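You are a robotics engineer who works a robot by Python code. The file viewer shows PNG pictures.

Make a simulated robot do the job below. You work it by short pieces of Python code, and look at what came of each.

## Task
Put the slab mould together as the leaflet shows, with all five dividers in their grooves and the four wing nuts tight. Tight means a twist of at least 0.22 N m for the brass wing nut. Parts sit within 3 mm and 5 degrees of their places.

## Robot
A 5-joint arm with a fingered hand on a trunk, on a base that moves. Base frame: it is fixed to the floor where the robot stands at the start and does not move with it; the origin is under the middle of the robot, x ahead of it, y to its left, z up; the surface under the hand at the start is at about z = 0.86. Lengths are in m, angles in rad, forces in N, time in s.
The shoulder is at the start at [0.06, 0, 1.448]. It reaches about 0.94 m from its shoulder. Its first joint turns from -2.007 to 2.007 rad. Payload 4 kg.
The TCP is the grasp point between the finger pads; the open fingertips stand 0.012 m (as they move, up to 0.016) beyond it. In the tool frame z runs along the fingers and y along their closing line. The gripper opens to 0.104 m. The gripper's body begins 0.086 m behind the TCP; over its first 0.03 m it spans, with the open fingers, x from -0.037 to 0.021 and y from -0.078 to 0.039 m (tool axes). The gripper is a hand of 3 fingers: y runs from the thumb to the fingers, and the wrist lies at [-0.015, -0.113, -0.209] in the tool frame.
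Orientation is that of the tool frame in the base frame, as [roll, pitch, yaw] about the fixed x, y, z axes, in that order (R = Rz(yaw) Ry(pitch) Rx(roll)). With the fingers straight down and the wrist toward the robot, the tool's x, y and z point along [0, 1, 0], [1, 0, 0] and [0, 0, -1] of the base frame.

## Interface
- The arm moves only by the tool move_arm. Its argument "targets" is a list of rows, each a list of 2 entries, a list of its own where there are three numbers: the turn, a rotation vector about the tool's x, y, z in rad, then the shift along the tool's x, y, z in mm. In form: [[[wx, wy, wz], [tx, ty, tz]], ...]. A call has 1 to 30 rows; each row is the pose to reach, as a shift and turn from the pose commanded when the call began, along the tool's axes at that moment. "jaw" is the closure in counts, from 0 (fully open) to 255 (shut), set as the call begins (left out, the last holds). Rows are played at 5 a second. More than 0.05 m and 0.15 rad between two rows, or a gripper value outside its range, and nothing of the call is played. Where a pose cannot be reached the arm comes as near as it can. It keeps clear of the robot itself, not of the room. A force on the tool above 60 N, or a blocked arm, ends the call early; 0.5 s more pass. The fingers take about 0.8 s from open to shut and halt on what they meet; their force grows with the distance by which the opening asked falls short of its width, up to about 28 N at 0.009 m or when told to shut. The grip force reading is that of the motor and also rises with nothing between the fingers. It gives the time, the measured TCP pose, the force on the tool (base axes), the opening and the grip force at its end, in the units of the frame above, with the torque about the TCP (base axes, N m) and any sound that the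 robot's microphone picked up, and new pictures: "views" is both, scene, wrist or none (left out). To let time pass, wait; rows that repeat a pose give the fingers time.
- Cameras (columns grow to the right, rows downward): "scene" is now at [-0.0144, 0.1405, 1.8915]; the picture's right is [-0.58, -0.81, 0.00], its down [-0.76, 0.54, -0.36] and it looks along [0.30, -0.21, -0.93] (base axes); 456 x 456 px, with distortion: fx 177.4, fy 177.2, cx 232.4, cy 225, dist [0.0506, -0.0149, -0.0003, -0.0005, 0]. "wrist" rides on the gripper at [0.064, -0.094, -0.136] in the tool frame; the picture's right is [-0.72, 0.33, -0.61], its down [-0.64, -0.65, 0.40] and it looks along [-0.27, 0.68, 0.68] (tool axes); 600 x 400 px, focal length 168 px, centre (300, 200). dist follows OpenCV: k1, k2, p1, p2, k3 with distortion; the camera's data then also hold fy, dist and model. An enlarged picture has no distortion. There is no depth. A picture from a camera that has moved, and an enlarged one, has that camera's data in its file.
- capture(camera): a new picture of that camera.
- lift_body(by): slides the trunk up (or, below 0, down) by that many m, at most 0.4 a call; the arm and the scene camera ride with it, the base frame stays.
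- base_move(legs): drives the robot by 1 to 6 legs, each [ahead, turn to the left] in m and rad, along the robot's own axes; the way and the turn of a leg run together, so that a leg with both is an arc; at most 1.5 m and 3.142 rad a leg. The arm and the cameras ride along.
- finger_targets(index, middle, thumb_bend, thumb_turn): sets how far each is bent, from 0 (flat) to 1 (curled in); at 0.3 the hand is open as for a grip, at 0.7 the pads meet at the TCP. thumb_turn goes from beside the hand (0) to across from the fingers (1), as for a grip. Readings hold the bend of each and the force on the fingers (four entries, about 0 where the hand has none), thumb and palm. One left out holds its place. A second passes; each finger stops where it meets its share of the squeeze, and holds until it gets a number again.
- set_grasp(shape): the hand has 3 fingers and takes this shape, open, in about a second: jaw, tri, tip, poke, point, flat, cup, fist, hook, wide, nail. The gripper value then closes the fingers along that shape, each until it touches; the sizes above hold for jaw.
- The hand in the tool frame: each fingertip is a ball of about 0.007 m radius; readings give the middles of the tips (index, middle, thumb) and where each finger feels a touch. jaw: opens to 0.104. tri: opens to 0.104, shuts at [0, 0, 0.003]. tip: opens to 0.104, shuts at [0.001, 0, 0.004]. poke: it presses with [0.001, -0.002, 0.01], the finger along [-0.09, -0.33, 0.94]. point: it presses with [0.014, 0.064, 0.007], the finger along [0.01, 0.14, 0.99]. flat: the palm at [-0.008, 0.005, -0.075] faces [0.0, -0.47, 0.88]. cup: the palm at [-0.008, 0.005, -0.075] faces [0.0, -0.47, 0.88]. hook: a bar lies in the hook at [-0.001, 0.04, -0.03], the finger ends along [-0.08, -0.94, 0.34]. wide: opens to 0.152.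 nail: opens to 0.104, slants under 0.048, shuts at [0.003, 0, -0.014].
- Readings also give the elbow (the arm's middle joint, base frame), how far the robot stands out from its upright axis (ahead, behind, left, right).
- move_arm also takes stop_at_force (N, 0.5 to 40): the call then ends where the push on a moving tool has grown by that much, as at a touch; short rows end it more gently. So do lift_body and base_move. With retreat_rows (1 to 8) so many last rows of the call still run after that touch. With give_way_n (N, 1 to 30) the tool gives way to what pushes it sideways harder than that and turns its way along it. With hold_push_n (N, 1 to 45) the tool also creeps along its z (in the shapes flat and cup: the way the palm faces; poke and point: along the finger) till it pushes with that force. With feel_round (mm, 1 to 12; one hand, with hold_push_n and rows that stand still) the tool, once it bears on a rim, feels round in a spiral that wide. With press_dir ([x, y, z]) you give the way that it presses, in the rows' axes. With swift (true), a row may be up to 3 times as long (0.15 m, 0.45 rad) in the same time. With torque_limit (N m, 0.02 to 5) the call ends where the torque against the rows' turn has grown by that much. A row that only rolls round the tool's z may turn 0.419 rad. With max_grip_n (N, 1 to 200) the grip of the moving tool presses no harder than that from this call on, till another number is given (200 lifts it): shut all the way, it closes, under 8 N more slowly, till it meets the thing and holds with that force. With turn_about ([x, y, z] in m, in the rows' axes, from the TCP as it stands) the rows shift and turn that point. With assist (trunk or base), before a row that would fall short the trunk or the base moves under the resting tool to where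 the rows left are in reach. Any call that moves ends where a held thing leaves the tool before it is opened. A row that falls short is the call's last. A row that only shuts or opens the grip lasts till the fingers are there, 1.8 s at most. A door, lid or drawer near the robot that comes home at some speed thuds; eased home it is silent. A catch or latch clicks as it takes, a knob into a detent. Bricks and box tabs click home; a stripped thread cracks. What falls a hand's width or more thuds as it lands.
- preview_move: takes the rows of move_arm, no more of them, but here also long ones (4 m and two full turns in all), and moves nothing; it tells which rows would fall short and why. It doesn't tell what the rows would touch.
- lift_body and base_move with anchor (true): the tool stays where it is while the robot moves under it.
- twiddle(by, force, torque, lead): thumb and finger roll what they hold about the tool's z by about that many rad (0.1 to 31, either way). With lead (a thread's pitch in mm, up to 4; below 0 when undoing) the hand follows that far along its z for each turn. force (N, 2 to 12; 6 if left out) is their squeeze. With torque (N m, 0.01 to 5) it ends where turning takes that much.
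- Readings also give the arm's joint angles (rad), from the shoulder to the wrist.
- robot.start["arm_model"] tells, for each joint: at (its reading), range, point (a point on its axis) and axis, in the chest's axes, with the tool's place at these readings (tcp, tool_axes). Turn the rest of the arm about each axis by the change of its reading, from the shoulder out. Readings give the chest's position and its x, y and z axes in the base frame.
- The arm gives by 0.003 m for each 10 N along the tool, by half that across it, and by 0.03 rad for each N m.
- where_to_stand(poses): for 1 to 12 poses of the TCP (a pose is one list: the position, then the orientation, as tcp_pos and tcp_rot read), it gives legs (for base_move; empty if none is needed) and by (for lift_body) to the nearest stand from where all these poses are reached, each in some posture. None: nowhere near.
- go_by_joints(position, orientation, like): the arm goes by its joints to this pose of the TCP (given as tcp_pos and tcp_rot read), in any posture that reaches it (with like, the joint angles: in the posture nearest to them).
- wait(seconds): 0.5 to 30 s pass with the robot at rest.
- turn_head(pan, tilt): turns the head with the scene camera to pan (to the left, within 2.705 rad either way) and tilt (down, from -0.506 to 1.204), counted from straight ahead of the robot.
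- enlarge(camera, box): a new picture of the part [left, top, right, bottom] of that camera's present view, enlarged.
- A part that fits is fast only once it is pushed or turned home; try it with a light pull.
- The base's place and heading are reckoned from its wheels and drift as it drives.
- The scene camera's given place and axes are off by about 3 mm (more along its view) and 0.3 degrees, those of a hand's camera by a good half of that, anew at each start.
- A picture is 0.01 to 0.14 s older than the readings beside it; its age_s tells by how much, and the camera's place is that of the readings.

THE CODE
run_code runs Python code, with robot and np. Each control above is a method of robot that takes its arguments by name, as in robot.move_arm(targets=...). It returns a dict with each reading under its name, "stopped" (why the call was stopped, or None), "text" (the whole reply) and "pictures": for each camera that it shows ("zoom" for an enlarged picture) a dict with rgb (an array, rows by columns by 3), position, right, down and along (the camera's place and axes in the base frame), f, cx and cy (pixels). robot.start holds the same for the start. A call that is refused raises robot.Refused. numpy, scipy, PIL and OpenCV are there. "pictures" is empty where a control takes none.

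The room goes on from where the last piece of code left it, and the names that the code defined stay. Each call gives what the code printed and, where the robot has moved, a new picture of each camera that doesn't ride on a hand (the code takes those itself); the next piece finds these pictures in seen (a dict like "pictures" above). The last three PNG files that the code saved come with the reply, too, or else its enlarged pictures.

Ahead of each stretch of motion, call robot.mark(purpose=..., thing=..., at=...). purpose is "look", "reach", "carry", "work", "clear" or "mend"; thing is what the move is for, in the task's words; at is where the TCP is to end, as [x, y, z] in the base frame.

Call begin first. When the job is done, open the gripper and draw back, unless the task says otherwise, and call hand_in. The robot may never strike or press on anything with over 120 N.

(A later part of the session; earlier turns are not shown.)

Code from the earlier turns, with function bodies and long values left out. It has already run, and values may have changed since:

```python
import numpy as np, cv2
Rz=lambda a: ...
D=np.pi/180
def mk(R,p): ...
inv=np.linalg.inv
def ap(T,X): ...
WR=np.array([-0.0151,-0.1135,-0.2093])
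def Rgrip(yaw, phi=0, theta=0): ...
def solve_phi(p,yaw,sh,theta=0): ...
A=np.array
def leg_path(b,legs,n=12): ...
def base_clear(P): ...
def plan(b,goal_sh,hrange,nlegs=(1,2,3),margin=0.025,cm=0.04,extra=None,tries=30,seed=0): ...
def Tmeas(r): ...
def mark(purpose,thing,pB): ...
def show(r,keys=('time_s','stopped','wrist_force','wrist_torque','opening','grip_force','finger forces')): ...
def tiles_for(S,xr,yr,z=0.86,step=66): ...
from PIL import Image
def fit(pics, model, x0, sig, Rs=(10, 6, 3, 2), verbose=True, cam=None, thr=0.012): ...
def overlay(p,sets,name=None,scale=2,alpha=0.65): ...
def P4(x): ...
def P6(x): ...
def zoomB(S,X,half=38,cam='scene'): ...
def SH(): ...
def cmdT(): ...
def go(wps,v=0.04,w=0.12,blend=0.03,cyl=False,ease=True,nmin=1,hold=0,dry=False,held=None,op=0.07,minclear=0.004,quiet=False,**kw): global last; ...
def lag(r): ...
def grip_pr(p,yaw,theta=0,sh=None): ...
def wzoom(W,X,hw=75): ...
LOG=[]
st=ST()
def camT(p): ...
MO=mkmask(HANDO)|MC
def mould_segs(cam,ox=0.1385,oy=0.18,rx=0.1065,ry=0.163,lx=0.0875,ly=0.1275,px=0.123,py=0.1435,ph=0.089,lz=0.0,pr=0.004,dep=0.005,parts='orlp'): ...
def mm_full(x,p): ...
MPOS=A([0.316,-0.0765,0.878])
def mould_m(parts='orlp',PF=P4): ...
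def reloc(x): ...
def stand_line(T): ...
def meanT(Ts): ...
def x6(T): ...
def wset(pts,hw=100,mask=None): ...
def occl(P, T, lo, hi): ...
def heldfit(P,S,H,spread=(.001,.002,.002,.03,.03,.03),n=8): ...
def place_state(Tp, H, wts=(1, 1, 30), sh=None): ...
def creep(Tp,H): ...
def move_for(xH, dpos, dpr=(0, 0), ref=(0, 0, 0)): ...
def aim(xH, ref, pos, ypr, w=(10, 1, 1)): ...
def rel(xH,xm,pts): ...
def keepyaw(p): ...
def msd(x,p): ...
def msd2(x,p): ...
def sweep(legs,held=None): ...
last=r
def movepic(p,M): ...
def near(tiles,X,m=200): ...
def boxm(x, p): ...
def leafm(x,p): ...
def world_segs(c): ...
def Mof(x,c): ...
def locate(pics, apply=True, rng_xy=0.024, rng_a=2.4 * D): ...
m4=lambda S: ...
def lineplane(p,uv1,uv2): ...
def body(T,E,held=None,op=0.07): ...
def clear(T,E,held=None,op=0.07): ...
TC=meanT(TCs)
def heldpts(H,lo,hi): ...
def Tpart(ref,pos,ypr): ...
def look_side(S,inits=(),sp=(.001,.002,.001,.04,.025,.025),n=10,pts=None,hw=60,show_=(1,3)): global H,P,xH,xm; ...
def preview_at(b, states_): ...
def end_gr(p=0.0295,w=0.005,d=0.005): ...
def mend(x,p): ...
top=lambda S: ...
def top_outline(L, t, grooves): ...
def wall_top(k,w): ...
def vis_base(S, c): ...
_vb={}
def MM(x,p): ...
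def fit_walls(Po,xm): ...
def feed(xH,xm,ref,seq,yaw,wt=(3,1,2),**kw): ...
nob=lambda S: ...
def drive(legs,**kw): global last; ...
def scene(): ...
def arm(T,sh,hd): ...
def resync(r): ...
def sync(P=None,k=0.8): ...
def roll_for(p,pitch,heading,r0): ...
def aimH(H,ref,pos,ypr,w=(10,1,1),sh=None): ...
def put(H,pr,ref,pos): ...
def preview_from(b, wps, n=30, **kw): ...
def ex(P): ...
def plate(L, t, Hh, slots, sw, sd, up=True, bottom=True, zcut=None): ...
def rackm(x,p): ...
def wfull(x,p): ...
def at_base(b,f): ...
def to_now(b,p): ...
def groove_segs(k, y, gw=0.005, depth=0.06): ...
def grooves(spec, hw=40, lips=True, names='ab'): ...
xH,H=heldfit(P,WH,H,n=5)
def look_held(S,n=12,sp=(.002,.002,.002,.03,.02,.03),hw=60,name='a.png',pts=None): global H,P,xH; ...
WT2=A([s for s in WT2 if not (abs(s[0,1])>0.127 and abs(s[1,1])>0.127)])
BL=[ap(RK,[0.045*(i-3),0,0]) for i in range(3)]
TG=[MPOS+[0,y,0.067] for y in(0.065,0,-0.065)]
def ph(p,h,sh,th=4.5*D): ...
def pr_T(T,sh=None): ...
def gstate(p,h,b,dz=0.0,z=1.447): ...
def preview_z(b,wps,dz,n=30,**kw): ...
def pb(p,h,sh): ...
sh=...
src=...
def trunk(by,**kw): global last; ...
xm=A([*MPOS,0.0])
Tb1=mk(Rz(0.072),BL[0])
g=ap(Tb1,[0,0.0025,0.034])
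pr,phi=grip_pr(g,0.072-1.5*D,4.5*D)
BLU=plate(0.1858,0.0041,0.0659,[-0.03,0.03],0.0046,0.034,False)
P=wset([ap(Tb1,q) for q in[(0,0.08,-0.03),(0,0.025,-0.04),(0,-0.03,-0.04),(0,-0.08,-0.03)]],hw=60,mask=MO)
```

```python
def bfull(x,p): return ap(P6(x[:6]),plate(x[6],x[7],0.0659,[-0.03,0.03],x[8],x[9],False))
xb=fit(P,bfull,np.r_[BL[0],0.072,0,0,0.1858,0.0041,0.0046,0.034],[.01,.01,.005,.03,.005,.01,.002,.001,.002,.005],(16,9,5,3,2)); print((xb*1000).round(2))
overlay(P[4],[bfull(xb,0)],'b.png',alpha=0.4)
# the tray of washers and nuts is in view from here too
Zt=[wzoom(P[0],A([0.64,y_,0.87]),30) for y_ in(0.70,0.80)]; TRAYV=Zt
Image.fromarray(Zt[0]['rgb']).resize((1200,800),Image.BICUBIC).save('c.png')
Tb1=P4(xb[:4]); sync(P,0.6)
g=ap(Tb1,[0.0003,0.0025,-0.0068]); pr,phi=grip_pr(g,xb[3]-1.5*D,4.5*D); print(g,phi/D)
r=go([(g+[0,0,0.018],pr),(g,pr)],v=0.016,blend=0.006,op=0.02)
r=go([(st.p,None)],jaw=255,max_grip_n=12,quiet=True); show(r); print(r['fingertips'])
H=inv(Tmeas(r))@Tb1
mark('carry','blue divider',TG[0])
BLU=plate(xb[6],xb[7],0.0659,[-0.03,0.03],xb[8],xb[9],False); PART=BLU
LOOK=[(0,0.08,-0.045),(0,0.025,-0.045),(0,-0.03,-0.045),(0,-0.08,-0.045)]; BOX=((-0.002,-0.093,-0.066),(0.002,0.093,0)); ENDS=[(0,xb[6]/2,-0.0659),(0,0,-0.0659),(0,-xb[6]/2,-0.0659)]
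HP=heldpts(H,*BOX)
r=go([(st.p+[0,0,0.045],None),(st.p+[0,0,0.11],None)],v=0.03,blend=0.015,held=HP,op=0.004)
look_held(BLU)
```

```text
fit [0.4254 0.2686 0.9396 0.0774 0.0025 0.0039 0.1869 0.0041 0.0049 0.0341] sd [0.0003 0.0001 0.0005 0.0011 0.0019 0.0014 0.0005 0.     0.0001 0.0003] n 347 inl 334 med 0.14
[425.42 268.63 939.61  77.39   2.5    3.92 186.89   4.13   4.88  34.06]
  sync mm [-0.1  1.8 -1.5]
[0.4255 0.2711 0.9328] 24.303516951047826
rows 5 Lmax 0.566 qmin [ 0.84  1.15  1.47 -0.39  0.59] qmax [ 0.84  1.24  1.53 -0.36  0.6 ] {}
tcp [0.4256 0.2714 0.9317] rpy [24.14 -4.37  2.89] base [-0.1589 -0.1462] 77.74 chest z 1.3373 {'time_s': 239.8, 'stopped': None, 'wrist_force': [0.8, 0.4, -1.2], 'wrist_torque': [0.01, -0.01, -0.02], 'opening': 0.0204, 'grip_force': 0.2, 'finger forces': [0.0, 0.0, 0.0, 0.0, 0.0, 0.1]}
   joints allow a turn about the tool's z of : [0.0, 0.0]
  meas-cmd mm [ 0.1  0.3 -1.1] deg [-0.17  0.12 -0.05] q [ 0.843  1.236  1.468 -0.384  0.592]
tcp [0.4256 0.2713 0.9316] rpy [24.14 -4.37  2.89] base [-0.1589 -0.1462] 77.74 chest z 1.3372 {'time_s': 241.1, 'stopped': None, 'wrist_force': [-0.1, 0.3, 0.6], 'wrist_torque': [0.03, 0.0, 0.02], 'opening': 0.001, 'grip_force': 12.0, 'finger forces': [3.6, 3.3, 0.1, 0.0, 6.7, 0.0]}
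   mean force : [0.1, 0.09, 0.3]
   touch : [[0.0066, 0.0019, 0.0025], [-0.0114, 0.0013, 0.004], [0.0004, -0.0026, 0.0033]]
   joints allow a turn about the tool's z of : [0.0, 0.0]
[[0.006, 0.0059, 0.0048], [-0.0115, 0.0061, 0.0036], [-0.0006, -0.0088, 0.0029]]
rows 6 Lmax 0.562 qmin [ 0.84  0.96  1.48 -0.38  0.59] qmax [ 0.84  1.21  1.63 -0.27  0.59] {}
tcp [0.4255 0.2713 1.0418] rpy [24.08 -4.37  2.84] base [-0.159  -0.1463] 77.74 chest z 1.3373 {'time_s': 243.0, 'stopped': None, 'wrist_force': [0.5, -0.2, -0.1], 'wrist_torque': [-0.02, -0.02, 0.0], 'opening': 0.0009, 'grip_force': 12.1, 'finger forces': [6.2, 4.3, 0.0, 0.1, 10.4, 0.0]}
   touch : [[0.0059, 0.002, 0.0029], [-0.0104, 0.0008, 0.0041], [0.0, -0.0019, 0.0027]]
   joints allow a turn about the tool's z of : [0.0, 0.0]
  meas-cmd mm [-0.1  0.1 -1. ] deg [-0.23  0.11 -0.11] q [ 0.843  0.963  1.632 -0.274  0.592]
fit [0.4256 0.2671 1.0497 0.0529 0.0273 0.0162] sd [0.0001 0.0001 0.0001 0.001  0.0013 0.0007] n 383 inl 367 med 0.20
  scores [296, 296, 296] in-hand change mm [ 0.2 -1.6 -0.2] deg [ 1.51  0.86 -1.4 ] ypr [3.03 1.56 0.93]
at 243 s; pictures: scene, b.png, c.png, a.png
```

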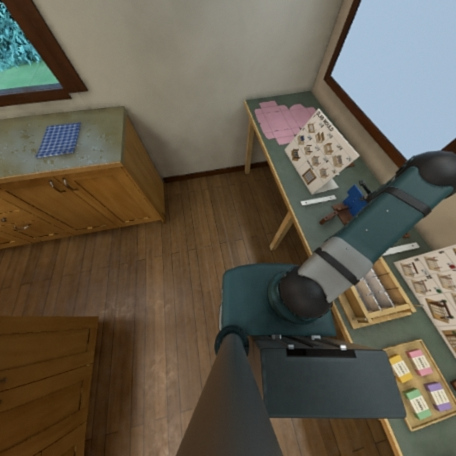

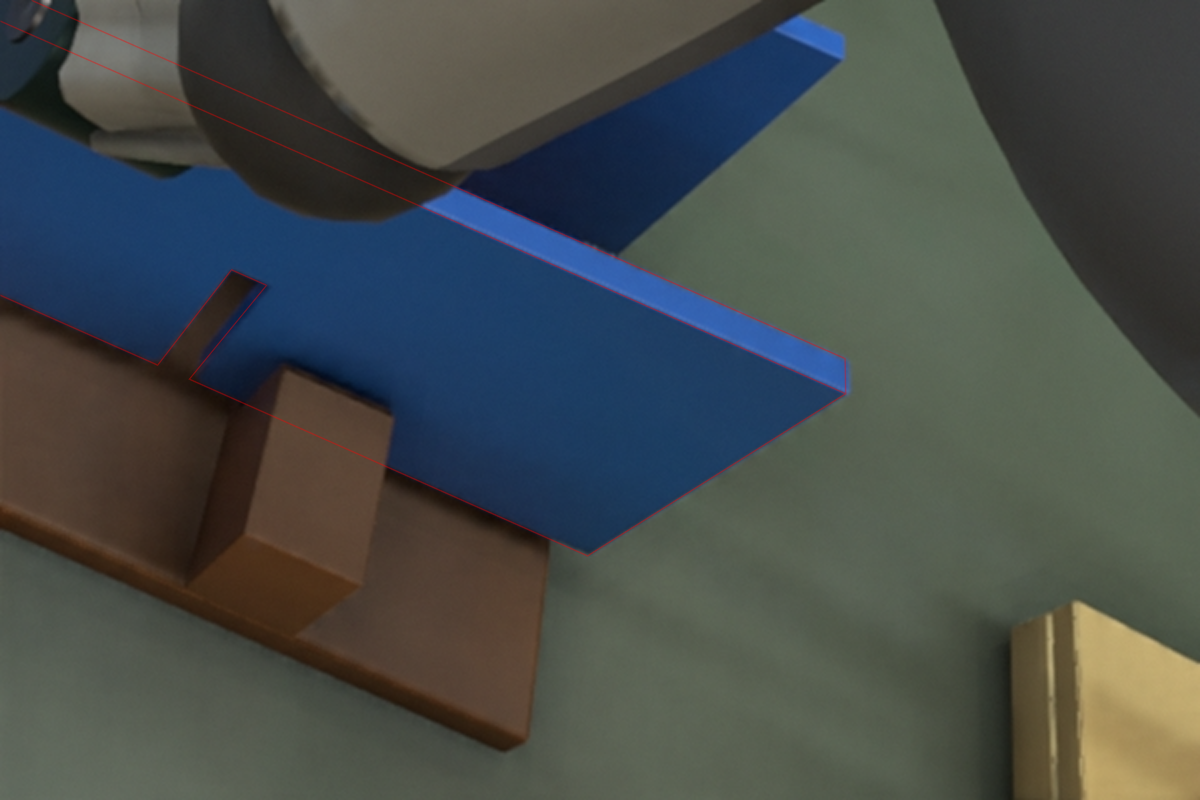

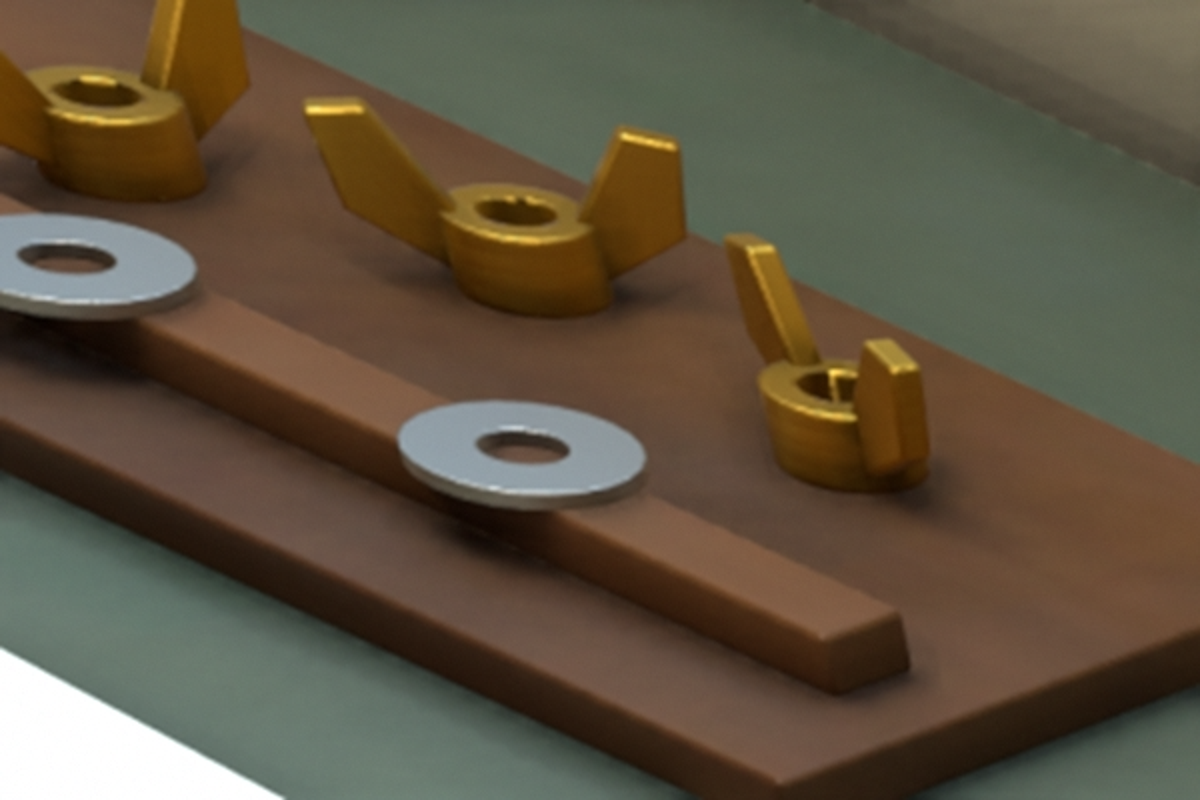

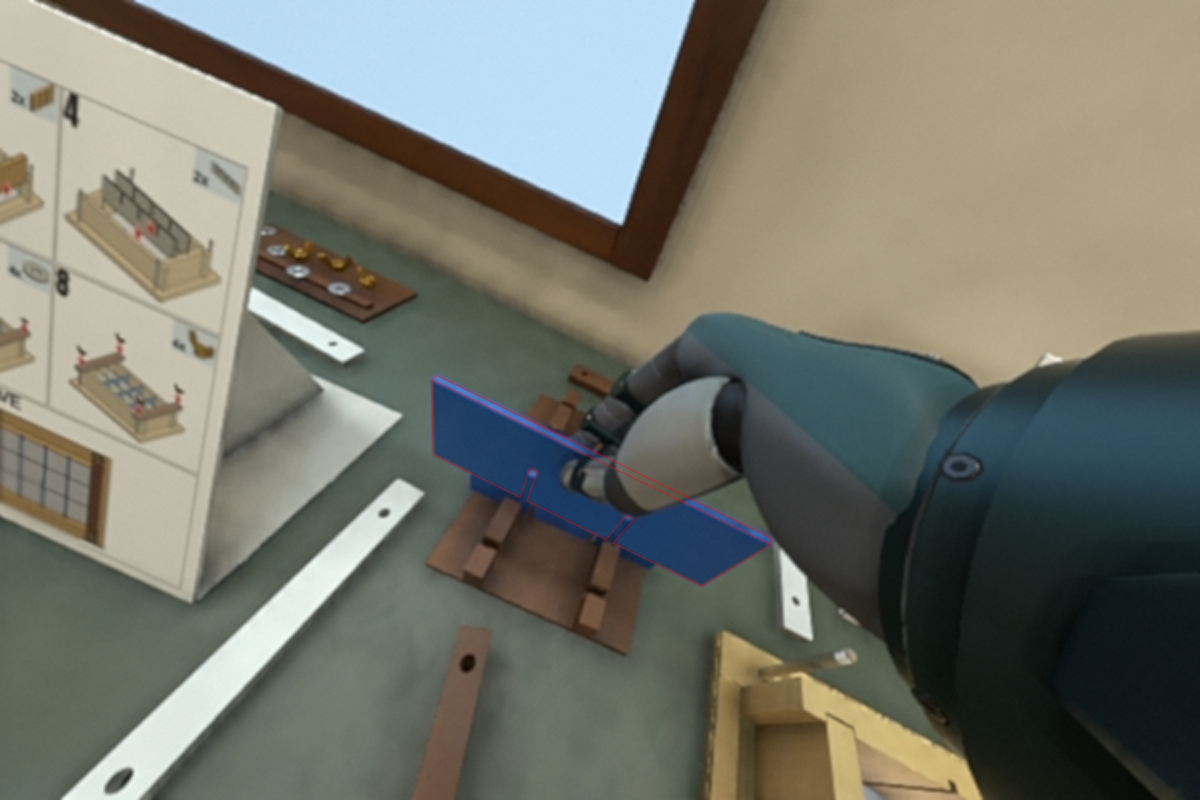

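```python
Tp=Tpart((0,0,0),TG[0],(-90,0.7,0)); o,e=stand_line(Tp@inv(H)); goal=(o-e*0.785)[:2]; print(goal,np.arctan2(e[1],e[0])/D)
for n in (1,2):
    legs=plan(st.base,goal,(-10*D,42*D),nlegs=(n,),margin=0.03,tries=25)
    if legs is not None: print(leg_path(st.base,legs,4).round(3)); LG=legs
b1=leg_path(st.base,LG,1)[-1]
p1,pr1=at_base(b1,lambda:aimH(H,ENDS[1],TG[0]+[0,0,0.03],(-90,0.7,0)))
p2,pr2=at_base(b1,lambda:aimH(H,ENDS[1],TG[0]+[0,0,-0.067],(-90,0,0)))
preview_from(b1,[(p1,pr1),(p2,pr2)])
```

```text
[-0.0442  0.6844] -64.68413553822332
legs [[0.608, 0.485], [0.232, -1.309]] end [-0.096  0.654] hd 30.5 clear 0.030 col 0.137 cost 6.6
[[-0.16  -0.149  1.357]
 [-0.137  0.002  1.478]
 [-0.132  0.153  1.599]
 [-0.145  0.305  1.72 ]
 [-0.177  0.453  1.841]
 [-0.183  0.511  1.514]
 [-0.17   0.567  1.187]
 [-0.14   0.617  0.859]
 [-0.096  0.654  0.532]]
aim [ 0.3193 -0.0116  1.033 ] [2.312 0.563] part ypr [-90.     0.65  -0.02]
aim [ 0.3195 -0.0119  0.936 ] [2.317 0.563] part ypr [-89.99   0.52   0.25]
rows 18 Lmax 0.666 qmin [ 0.9   0.98  0.82 -0.26  0.56] qmax [1.66 1.5  1.59 0.02 0.59] {'mould leaflet': 0.014}
   every row is in reach
at 243 s; pictures: scene
```

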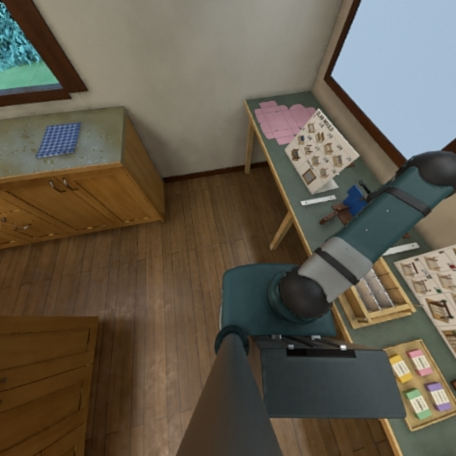

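```python
sh=SH(); an=st.base[2]-1.58; carry=A([sh[0]+0.42*np.cos(an),sh[1]+0.42*np.sin(an),1.055])
p_=st.p.copy(); pr_=st.pr.copy(); st.p=carry; st.pr=pr1; c=sweep(LG,HP); st.p=p_; st.pr=pr_
assert c>0.04
r=go([(carry,pr1)],v=0.04,w=0.1,held=HP,op=0.004)
r=drive(LG)
S=scene(); tiles=tiles_for(S,(0.2,0.7),(-0.3,0.5)); print(len(tiles)); M=locate(tiles); print(st.base)
look_held(BLU,name=None)
print(creep(Tp,H))
z=zoomB(scene(),MPOS+[0,0,0.06]); overlay(z,[MM(xm,z)],'a.png',alpha=0.4);
```

```text
sweep {'mould leaflet': 0.062, 'splitter leaflet': 0.244, 'mailer leaflet': 0.494, 'wall': 0.433, 'frame': 0.438} hand ends [0.166 0.321 1.055]
rows 14 Lmax 0.519 qmin [ 0.86  0.65  1.68 -0.86  0.56] qmax [ 1.66  0.94  2.53 -0.3   0.59] {}
tcp [ 0.2634 -0.183   1.0547] rpy [ 23.26  -5.4  -42.5 ] base [-0.159  -0.1463] 77.74 chest z 1.3373 {'time_s': 246.2, 'stopped': None, 'wrist_force': [-1.1, -0.7, 0.6], 'wrist_torque': [0.01, 0.02, -0.01], 'opening': 0.0009, 'grip_force': 11.8, 'finger forces': [6.2, 4.1, 0.0, 0.1, 10.3, 0.0]}
   touch : [[0.006, 0.0024, 0.0028], [-0.0102, 0.0012, 0.0037], [-0.0003, -0.0023, 0.0027]]
   joints allow a turn about the tool's z of : [0.0, 0.0]
  meas-cmd mm [ 0.9  0.  -0.3] deg [-0.11 -0.07 -0.06] q [ 1.658  0.648  2.531 -0.866  0.56 ]
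  odometry minus plan mm [-5.7  1.6] deg -0.10
tcp [0.1644 0.3194 1.0557] rpy [ 22.97  -5.41 -89.76] base [-0.0959  0.654 ] 30.49 chest z 1.3371 {'time_s': 252.8, 'stopped': None, 'wrist_force': [-0.1, 0.1, -1.3], 'opening': 0.0004, 'grip_force': 12.1}
   touch : [[0.0061, 0.0019, 0.0033], [-0.0097, 0.0011, 0.0042], [0.0008, -0.0022, 0.0026]]
8
fit [-0.0032 -0.0075 -0.0093] sd [0.0001 0.0002 0.0003] n 416 inl 370 med 0.21
  seen offset mm [-3.2 -7.5] deg -0.53
[-0.0927  0.6615  0.5415]
fit [ 0.1649  0.3281  1.064  -1.5558  0.012  -0.0067] sd [0.0001 0.0001 0.0001 0.0009 0.0014 0.0007] n 375 inl 325 med 0.23
  scores [281, 281, 281] in-hand change mm [0.2 0.1 0.1] deg [ 0.24 -0.1  -0.13] ypr [-89.14   0.69  -0.38]
(np.float64(-0.005546361246472124), np.float64(-0.0055185888963668155))
at 253 s; pictures: scene, a.png
```

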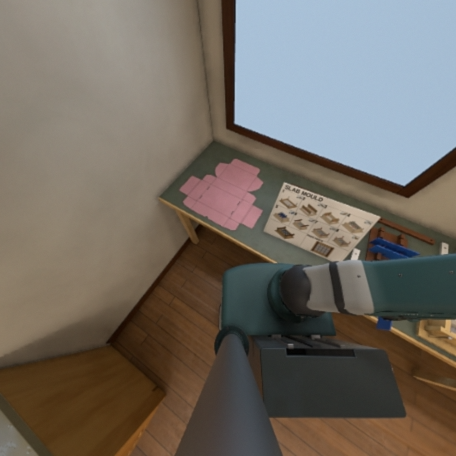

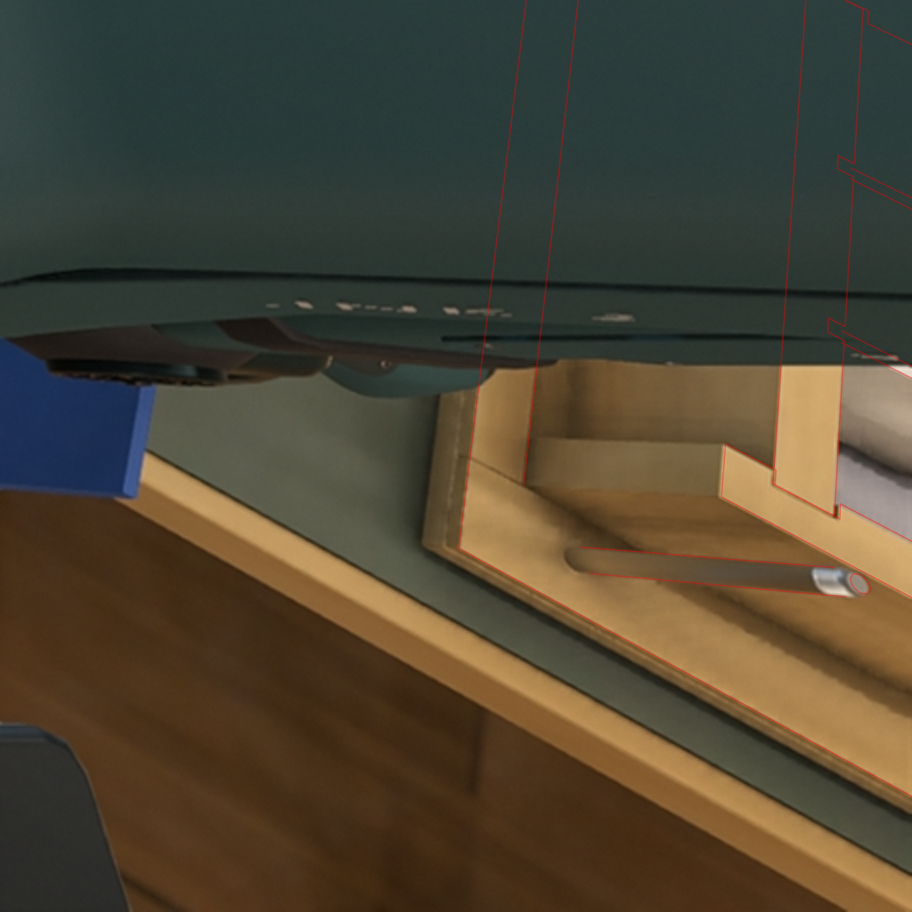

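```python
p1,pr1=aimH(H,ENDS[1],TG[0]+[0,0,0.022],(-90,0.7,0),w=(6,0.1,2))
r=go([(p1+[-0.012,0.026,0.026],pr1),(p1,pr1)],v=0.04,blend=0.015,held=HP,op=0.004)
look_side(BLU,show_=(0,),n=5)
P2=wset([ap(P4(xm),q) for q in[(0.095,0.065,0.069),(-0.095,0.065,0.069),(0.03,0.07,0.06),(-0.03,0.07,0.06),(0.07,0.135,0.069),(-0.07,0.135,0.069)]],hw=50)
Po=occl(P2,P6(xH),*BOX); xm=fit_walls(Po,xm); _vb.clear(); rel(xH,xm,ENDS)
G=grooves([('A',0.065),('B',-0.065)],names='bc')
```

```text
aim [ 0.3197 -0.0114  1.0248] [2.319 0.55 ] part ypr [-90.     0.22  -0.  ]
rows 12 Lmax 0.647 qmin [ 1.66  0.65  0.98 -0.82  0.55] qmax [1.68 1.28 2.49 0.06 0.56] {}
tcp [ 0.3178 -0.0127  1.0266] rpy [ 22.45  -5.38 -89.73] base [-0.0932  0.6609] 31.03 chest z 1.3367 {'time_s': 255.6, 'stopped': None, 'wrist_force': [0.1, -0.2, -0.8], 'wrist_torque': [0.02, 0.0, -0.04], 'opening': 0.0004, 'grip_force': 11.5, 'finger forces': [6.0, 3.9, 0.2, 0.0, 9.8, 0.1]}
   touch : [[0.0059, 0.0025, 0.0026], [-0.0091, 0.0019, 0.0046], [-0.0002, -0.0024, 0.003]]
   joints allow a turn about the tool's z of : [0.0, 0.0]
  meas-cmd mm [-1.9 -1.2  1.8] deg [-0.23  0.16  0.14] q [1.681 1.278 0.986 0.052 0.543]
fit [ 0.3115 -0.0154  1.0333 -1.573   0.0059 -0.0036] sd [0.0001 0.0001 0.0001 0.0008 0.0012 0.0007] n 366 inl 321 med 0.18
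  in-hand change mm [ 0.1  0.  -0.2] deg [ 0.26 -0.02 -0.23]
fit [ 0.3175 -0.0784  0.8796 -0.0074] sd [0.0001 0.0001 0.0001 0.0007] n 355 inl 209 med 0.76
  rel mould mm [[87.4, 63.2, 88.4], [-6.1, 62.7, 87.9], [-99.5, 62.2, 87.3]] ypr [-89.7    0.34  -0.21]
fit [ 0.3177 -0.0785  0.8779 -0.0043  0.0007  0.0004 -0.0009 -0.0001  0.0009 -0.0005  0.      0.    ] sd [0.     0.     0.0001 0.0002 0.     0.0001 0.0001 0.0001 0.0001 0.0001 0.001  0.0009] n 596 inl 427 med 0.35
  walls mm {'A': [97.7, -0.4, 69.2], 'B': [-98.1, -0.8, 69.2], 'L': [0.7, 137.2, 69.2], 'R': [-0.0, -138.5, 69.2]}
  rel mould mm [[87.4, 63.0, 90.1], [-6.0, 62.8, 89.5], [-99.5, 62.6, 89.0]] ypr [-89.88   0.34  -0.21]
  grooves [[93.7, 64.5, 69.2], [-94.5, 64.0, 69.2]]
at 256 s; pictures: scene, a.png, b.png, c.png
```

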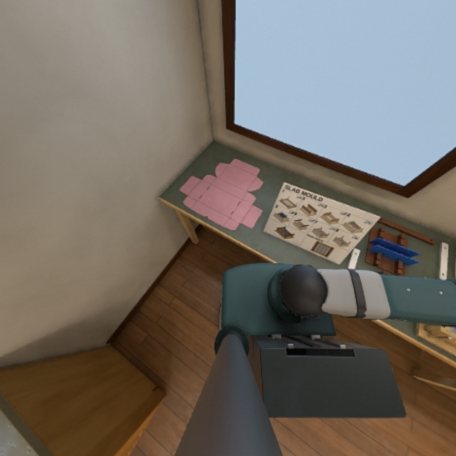

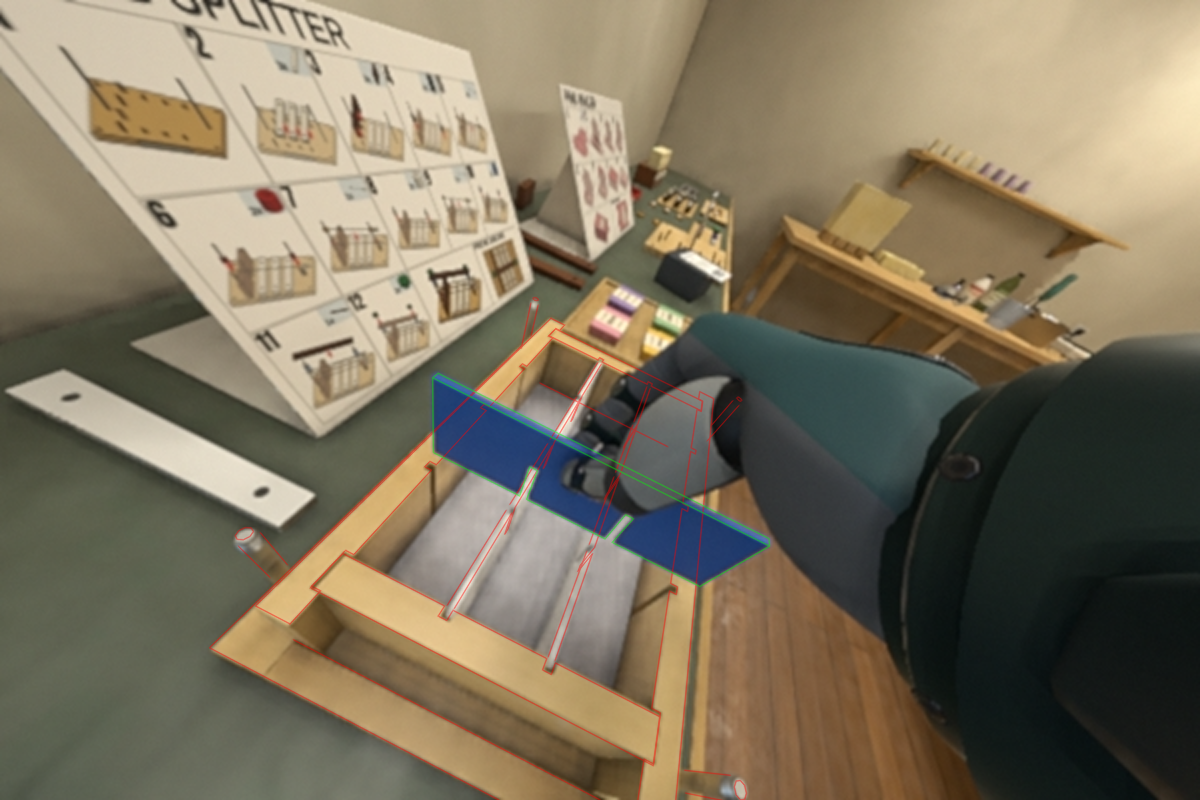

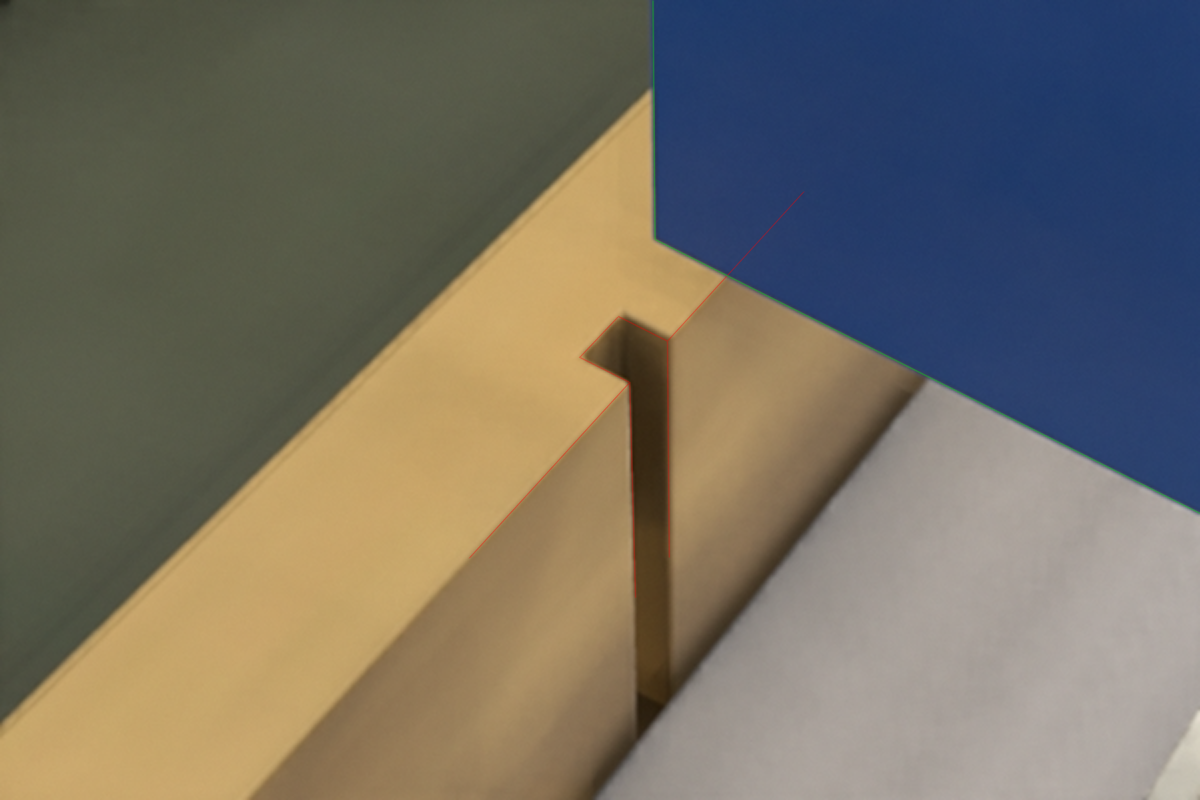

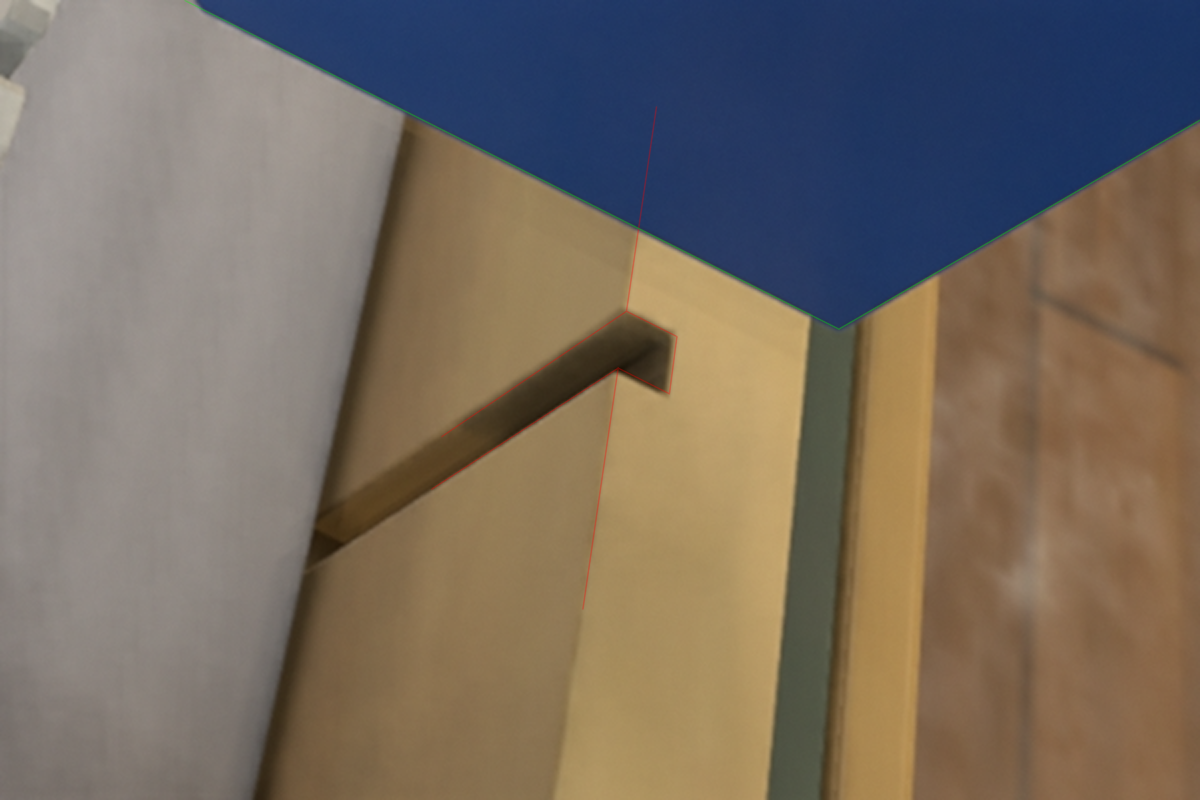

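```python
r=feed(xH,xm,ENDS[1],[(-0.4,64.25,73.0,0,0)],-89.85,wt=(6,0.1,2),v=0.007,w=0.025,op=0.004)
look_side(BLU,show_=(),n=4); G=grooves([('A',0.065),('B',-0.065)])
```

```text
ypr [-90.1   0.6   0. ]
rows 3 Lmax 0.652 qmin [1.67 1.29 0.94 0.05 0.55] qmax [1.68 1.32 0.97 0.06 0.56] {}
tcp [ 0.3223 -0.0113  1.0085] rpy [ 22.79  -5.21 -89.93] base [-0.0932  0.661 ] 31.03 chest z 1.3367 {'time_s': 256.6, 'stopped': None, 'wrist_force': [0.4, -0.5, -0.2], 'wrist_torque': [0.01, 0.01, 0.03], 'opening': 0.0004, 'grip_force': 11.9, 'finger forces': [6.0, 3.8, 0.0, 0.1, 10.0, 0.0]}
   touch : [[0.0058, 0.002, 0.0029], [-0.0098, 0.0016, 0.0045], [-0.0001, -0.0018, 0.0028]]
   joints allow a turn about the tool's z of : [0.0, 0.0]
  meas-cmd mm [-2.7 -1.1  0.1] deg [-0.26  0.13 -0.06] q [1.674 1.321 0.949 0.045 0.555]
fit [ 0.3178 -0.012   1.017  -1.5743  0.0104 -0.0008] sd [0.0001 0.0001 0.0001 0.0008 0.0012 0.0007] n 374 inl 310 med 0.20
  in-hand change mm [ 0.  0. -0.] deg [-0.03  0.01 -0.01]
fit [ 0.3188 -0.0768  0.8785 -0.0057] sd [0.0001 0.0001 0.0001 0.0007] n 327 inl 255 med 0.38
  rel mould mm [[92.8, 64.9, 73.6], [-0.7, 64.7, 72.6], [-94.1, 64.5, 71.7]] ypr [-89.88   0.59  -0.05]
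  grooves [[93.9, 64.6, 69.2], [-94.5, 63.8, 69.2]]
at 257 s; pictures: scene, a.png, b.png
```

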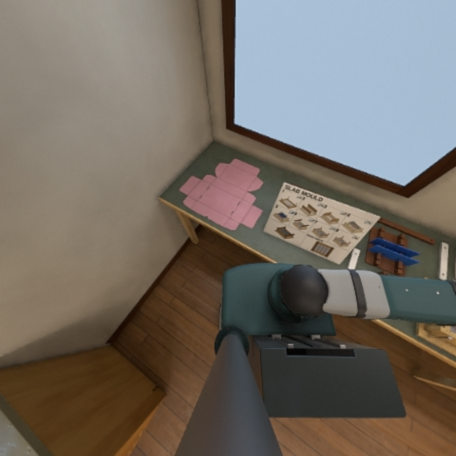

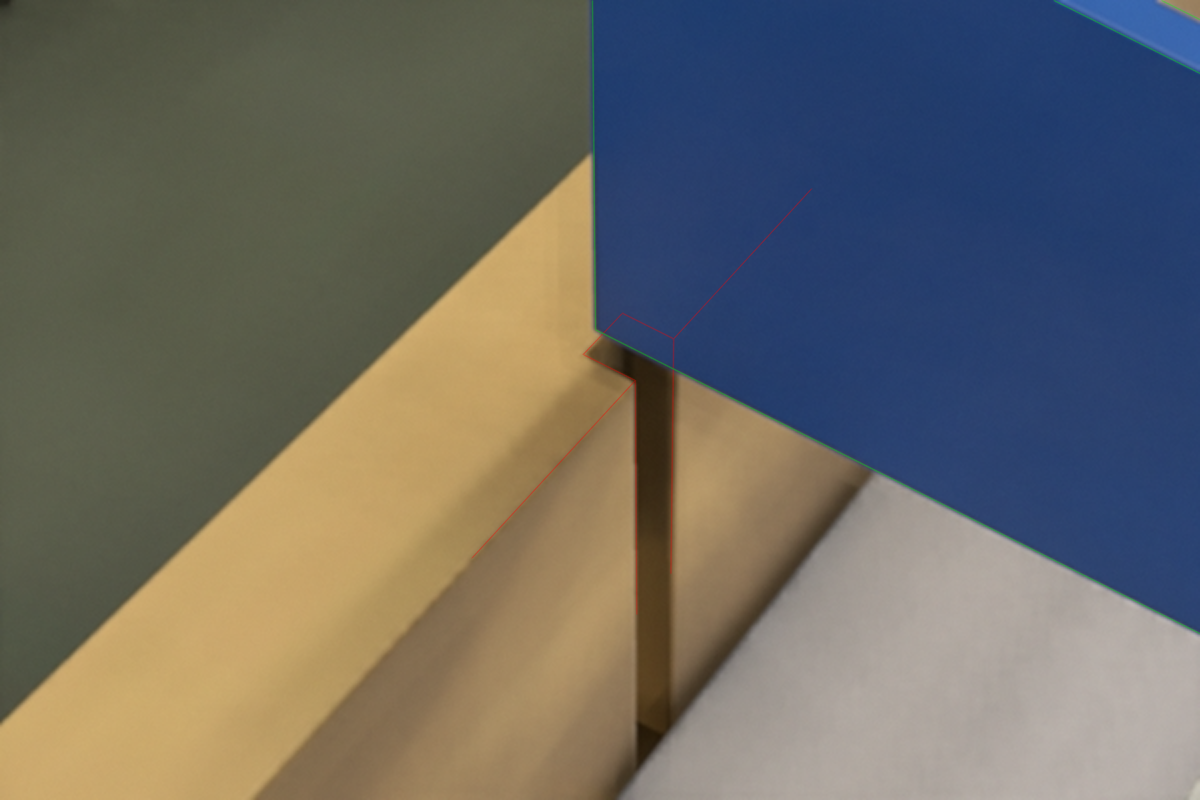

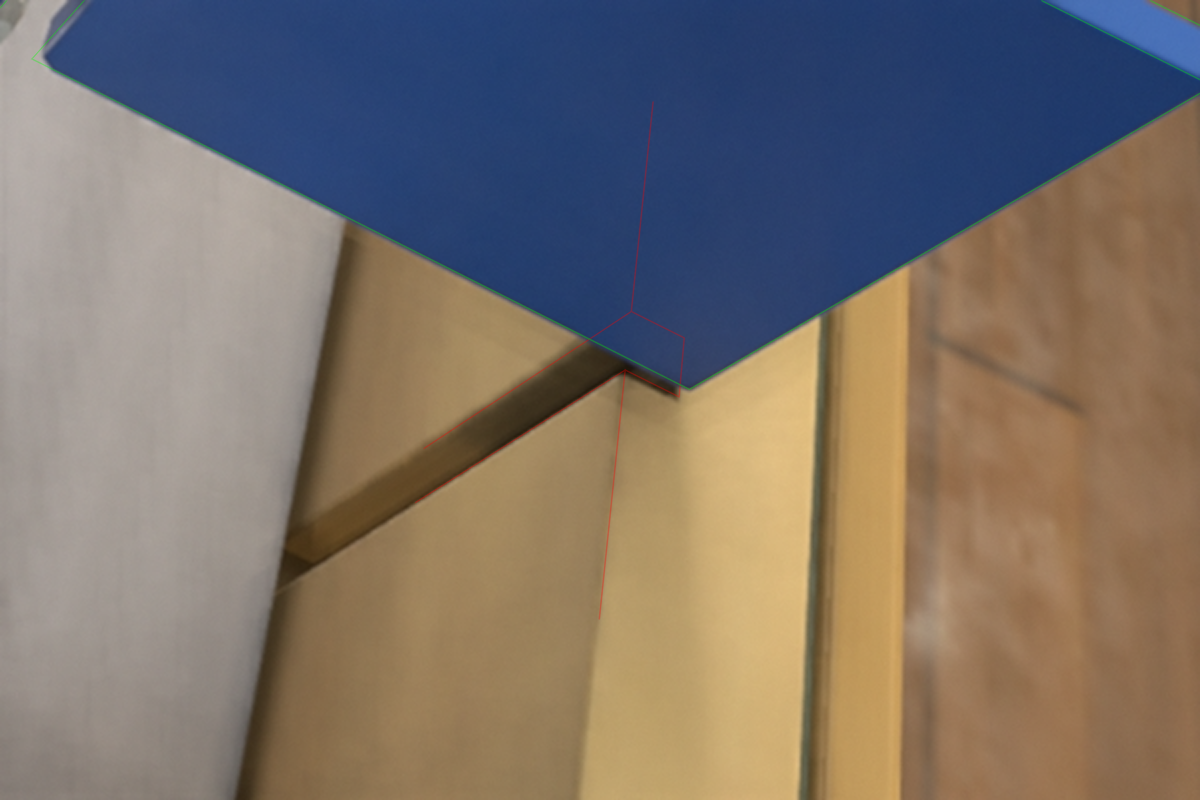

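```python
r=feed(xH,xm,ENDS[1],[(-0.2,64.3,71.6,0,0),(-0.2,64.3,63,0,0)],-89.83,wt=(6,0.1,2),v=0.003,w=0.02,op=0.004,stop_at_force=4)
look_side(BLU,show_=(),n=4); G=grooves([('A',0.065),('B',-0.065)])
```

```text
ypr [-90.2   0.5   0. ]   ypr [-90.2   0.5   0. ]
rows 4 Lmax 0.655 qmin [1.67 1.33 0.92 0.05 0.56] qmax [1.67 1.35 0.93 0.06 0.56] {}
tcp [ 0.3236 -0.0125  0.9989] rpy [ 22.84  -5.05 -89.81] base [-0.0932  0.6609] 31.03 chest z 1.3367 {'time_s': 257.7, 'stopped': None, 'wrist_force': [-0.7, -0.6, -1.0], 'wrist_torque': [0.01, 0.0, 0.01], 'opening': 0.0005, 'grip_force': 12.5, 'finger forces': [6.0, 4.1, 0.1, 0.1, 10.1, 0.0]}
   touch : [[0.0057, 0.0024, 0.0027], [-0.0107, 0.0017, 0.0035], [0.0004, -0.0022, 0.0027]]
   joints allow a turn about the tool's z of : [0.0, 0.0]
  meas-cmd mm [-1.9 -1.9  0.2] deg [-0.15  0.02  0.01] q [1.674 1.349 0.923 0.047 0.553]
fit [ 0.3161 -0.0134  1.0073 -1.571   0.0079 -0.0031] sd [0.0001 0.0001 0.0001 0.0009 0.0014 0.0007] n 373 inl 314 med 0.19
  in-hand change mm [-0.  -0.1 -0. ] deg [-0.02 -0.16  0.13]
fit [ 0.3168 -0.0775  0.878  -0.0048] sd [0.0001 0.0001 0.0001 0.0007] n 325 inl 255 med 0.37
  rel mould mm [[93.0, 64.3, 64.2], [-0.5, 63.9, 63.5], [-93.9, 63.5, 62.7]] ypr [-89.74   0.45  -0.18]
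  grooves [[93.9, 64.5, 69.2], [-94.6, 63.7, 69.2]]
at 258 s; pictures: scene, a.png, b.png
```

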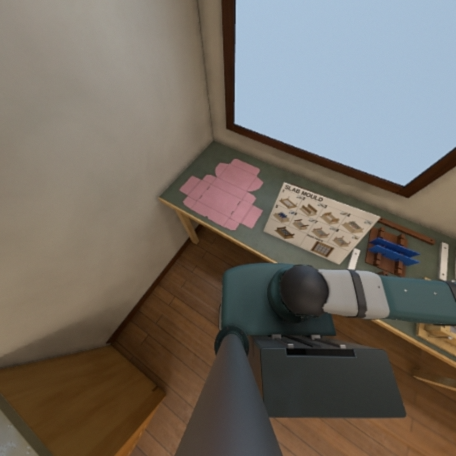

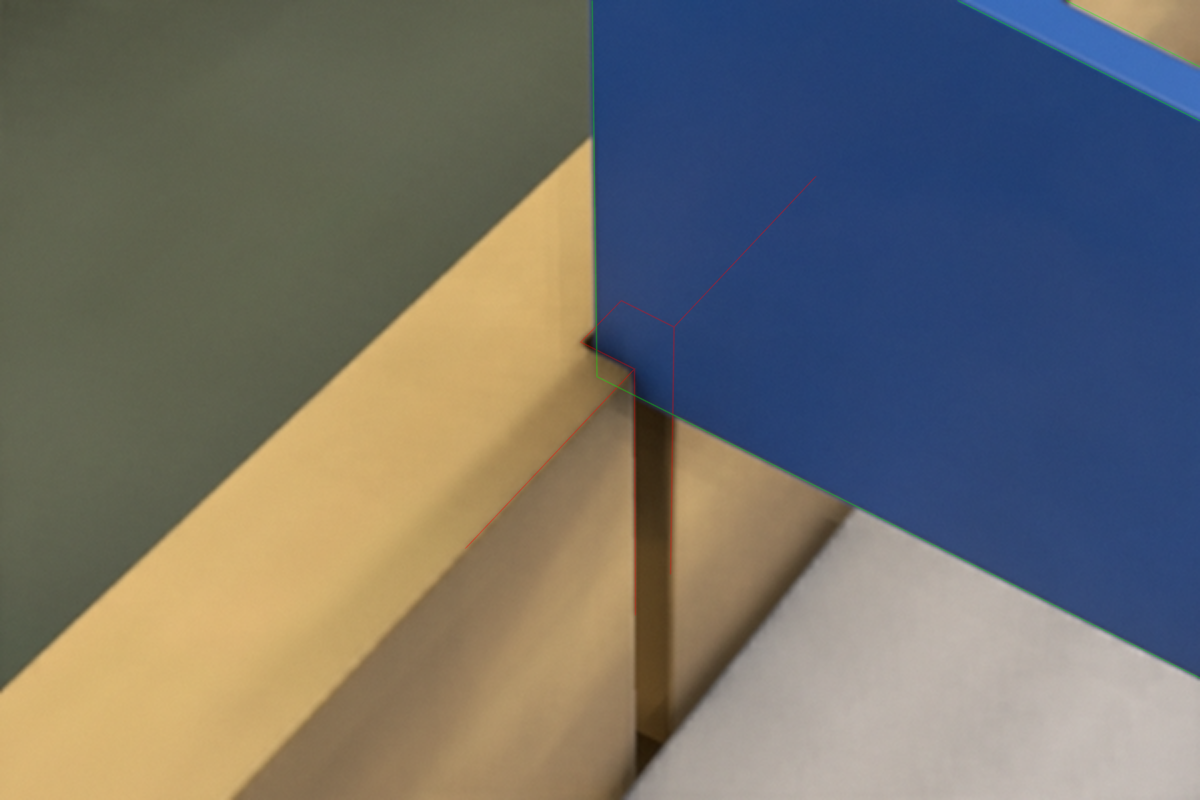

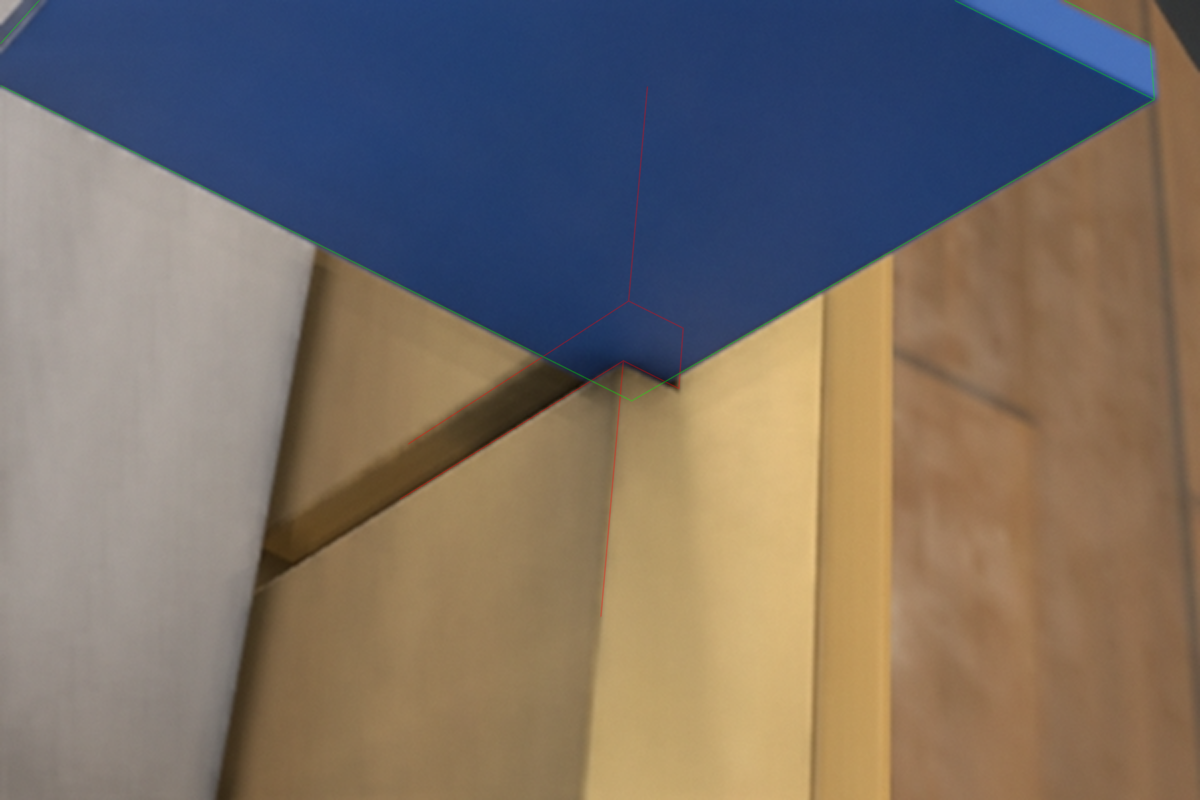

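```python
p0=st.p.copy(); mark('work','blue divider',p0+[0,0,-0.063])
r=go([(p0+[0.0005,0.0003,-0.024],None),(p0+[0.0007,0.0004,-0.0655],None)],v=0.0045,blend=0,ease=False,op=0.004,stop_at_force=6)
BT=A([s for s in BLU if (s[:,2]>-0.001).all()]); BT=np.vstack([BT[:2]])
P=wset([ap(cmdT()@H,q) for q in [(0,0.08,-0.015),(0,0.03,-0.02),(0,-0.035,-0.02),(0,-0.08,-0.015)]],hw=50)
for i,n in zip((0,1,4),'abc'): overlay(P[i],[MM(xm,P[0]),ap(camT(P[0])@inv(TC)@H,BLU)],n+'.png',alpha=0.3)
rel(x6(camT(P[0])@inv(TC)@H),xm,ENDS);
```

```text
rows 15 Lmax 0.674 qmin [1.67 1.36 0.74 0.04 0.56] qmax [1.67 1.54 0.91 0.05 0.56] {}
tcp [ 0.3238 -0.0119  0.9357] rpy [ 22.9   -5.21 -89.82] base [-0.0934  0.6609] 31.03 chest z 1.3368 {'time_s': 261.0, 'stopped': None, 'wrist_force': [0.3, -0.6, 2.5], 'wrist_torque': [-0.02, -0.02, 0.0], 'opening': 0.0005, 'grip_force': 12.2, 'finger forces': [6.5, 5.0, 0.0, 0.1, 10.2, 0.1]}
   touch : [[0.0061, 0.0023, 0.0027], [-0.0104, 0.0023, 0.0039], [-0.0006, -0.0021, 0.003]]
   joints allow a turn about the tool's z of : [0.0, 0.0]
  meas-cmd mm [-2.5 -1.6  2.5] deg [-0.31 -0.04 -0.05] q [1.674 1.531 0.747 0.037 0.555]
  rel mould mm [[95.9, 63.8, 0.9], [2.5, 63.2, -0.2], [-90.9, 62.6, -1.3]] ypr [-89.64   0.67  -0.28]
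at 261 s; pictures: scene, a.png, b.png, c.png
```

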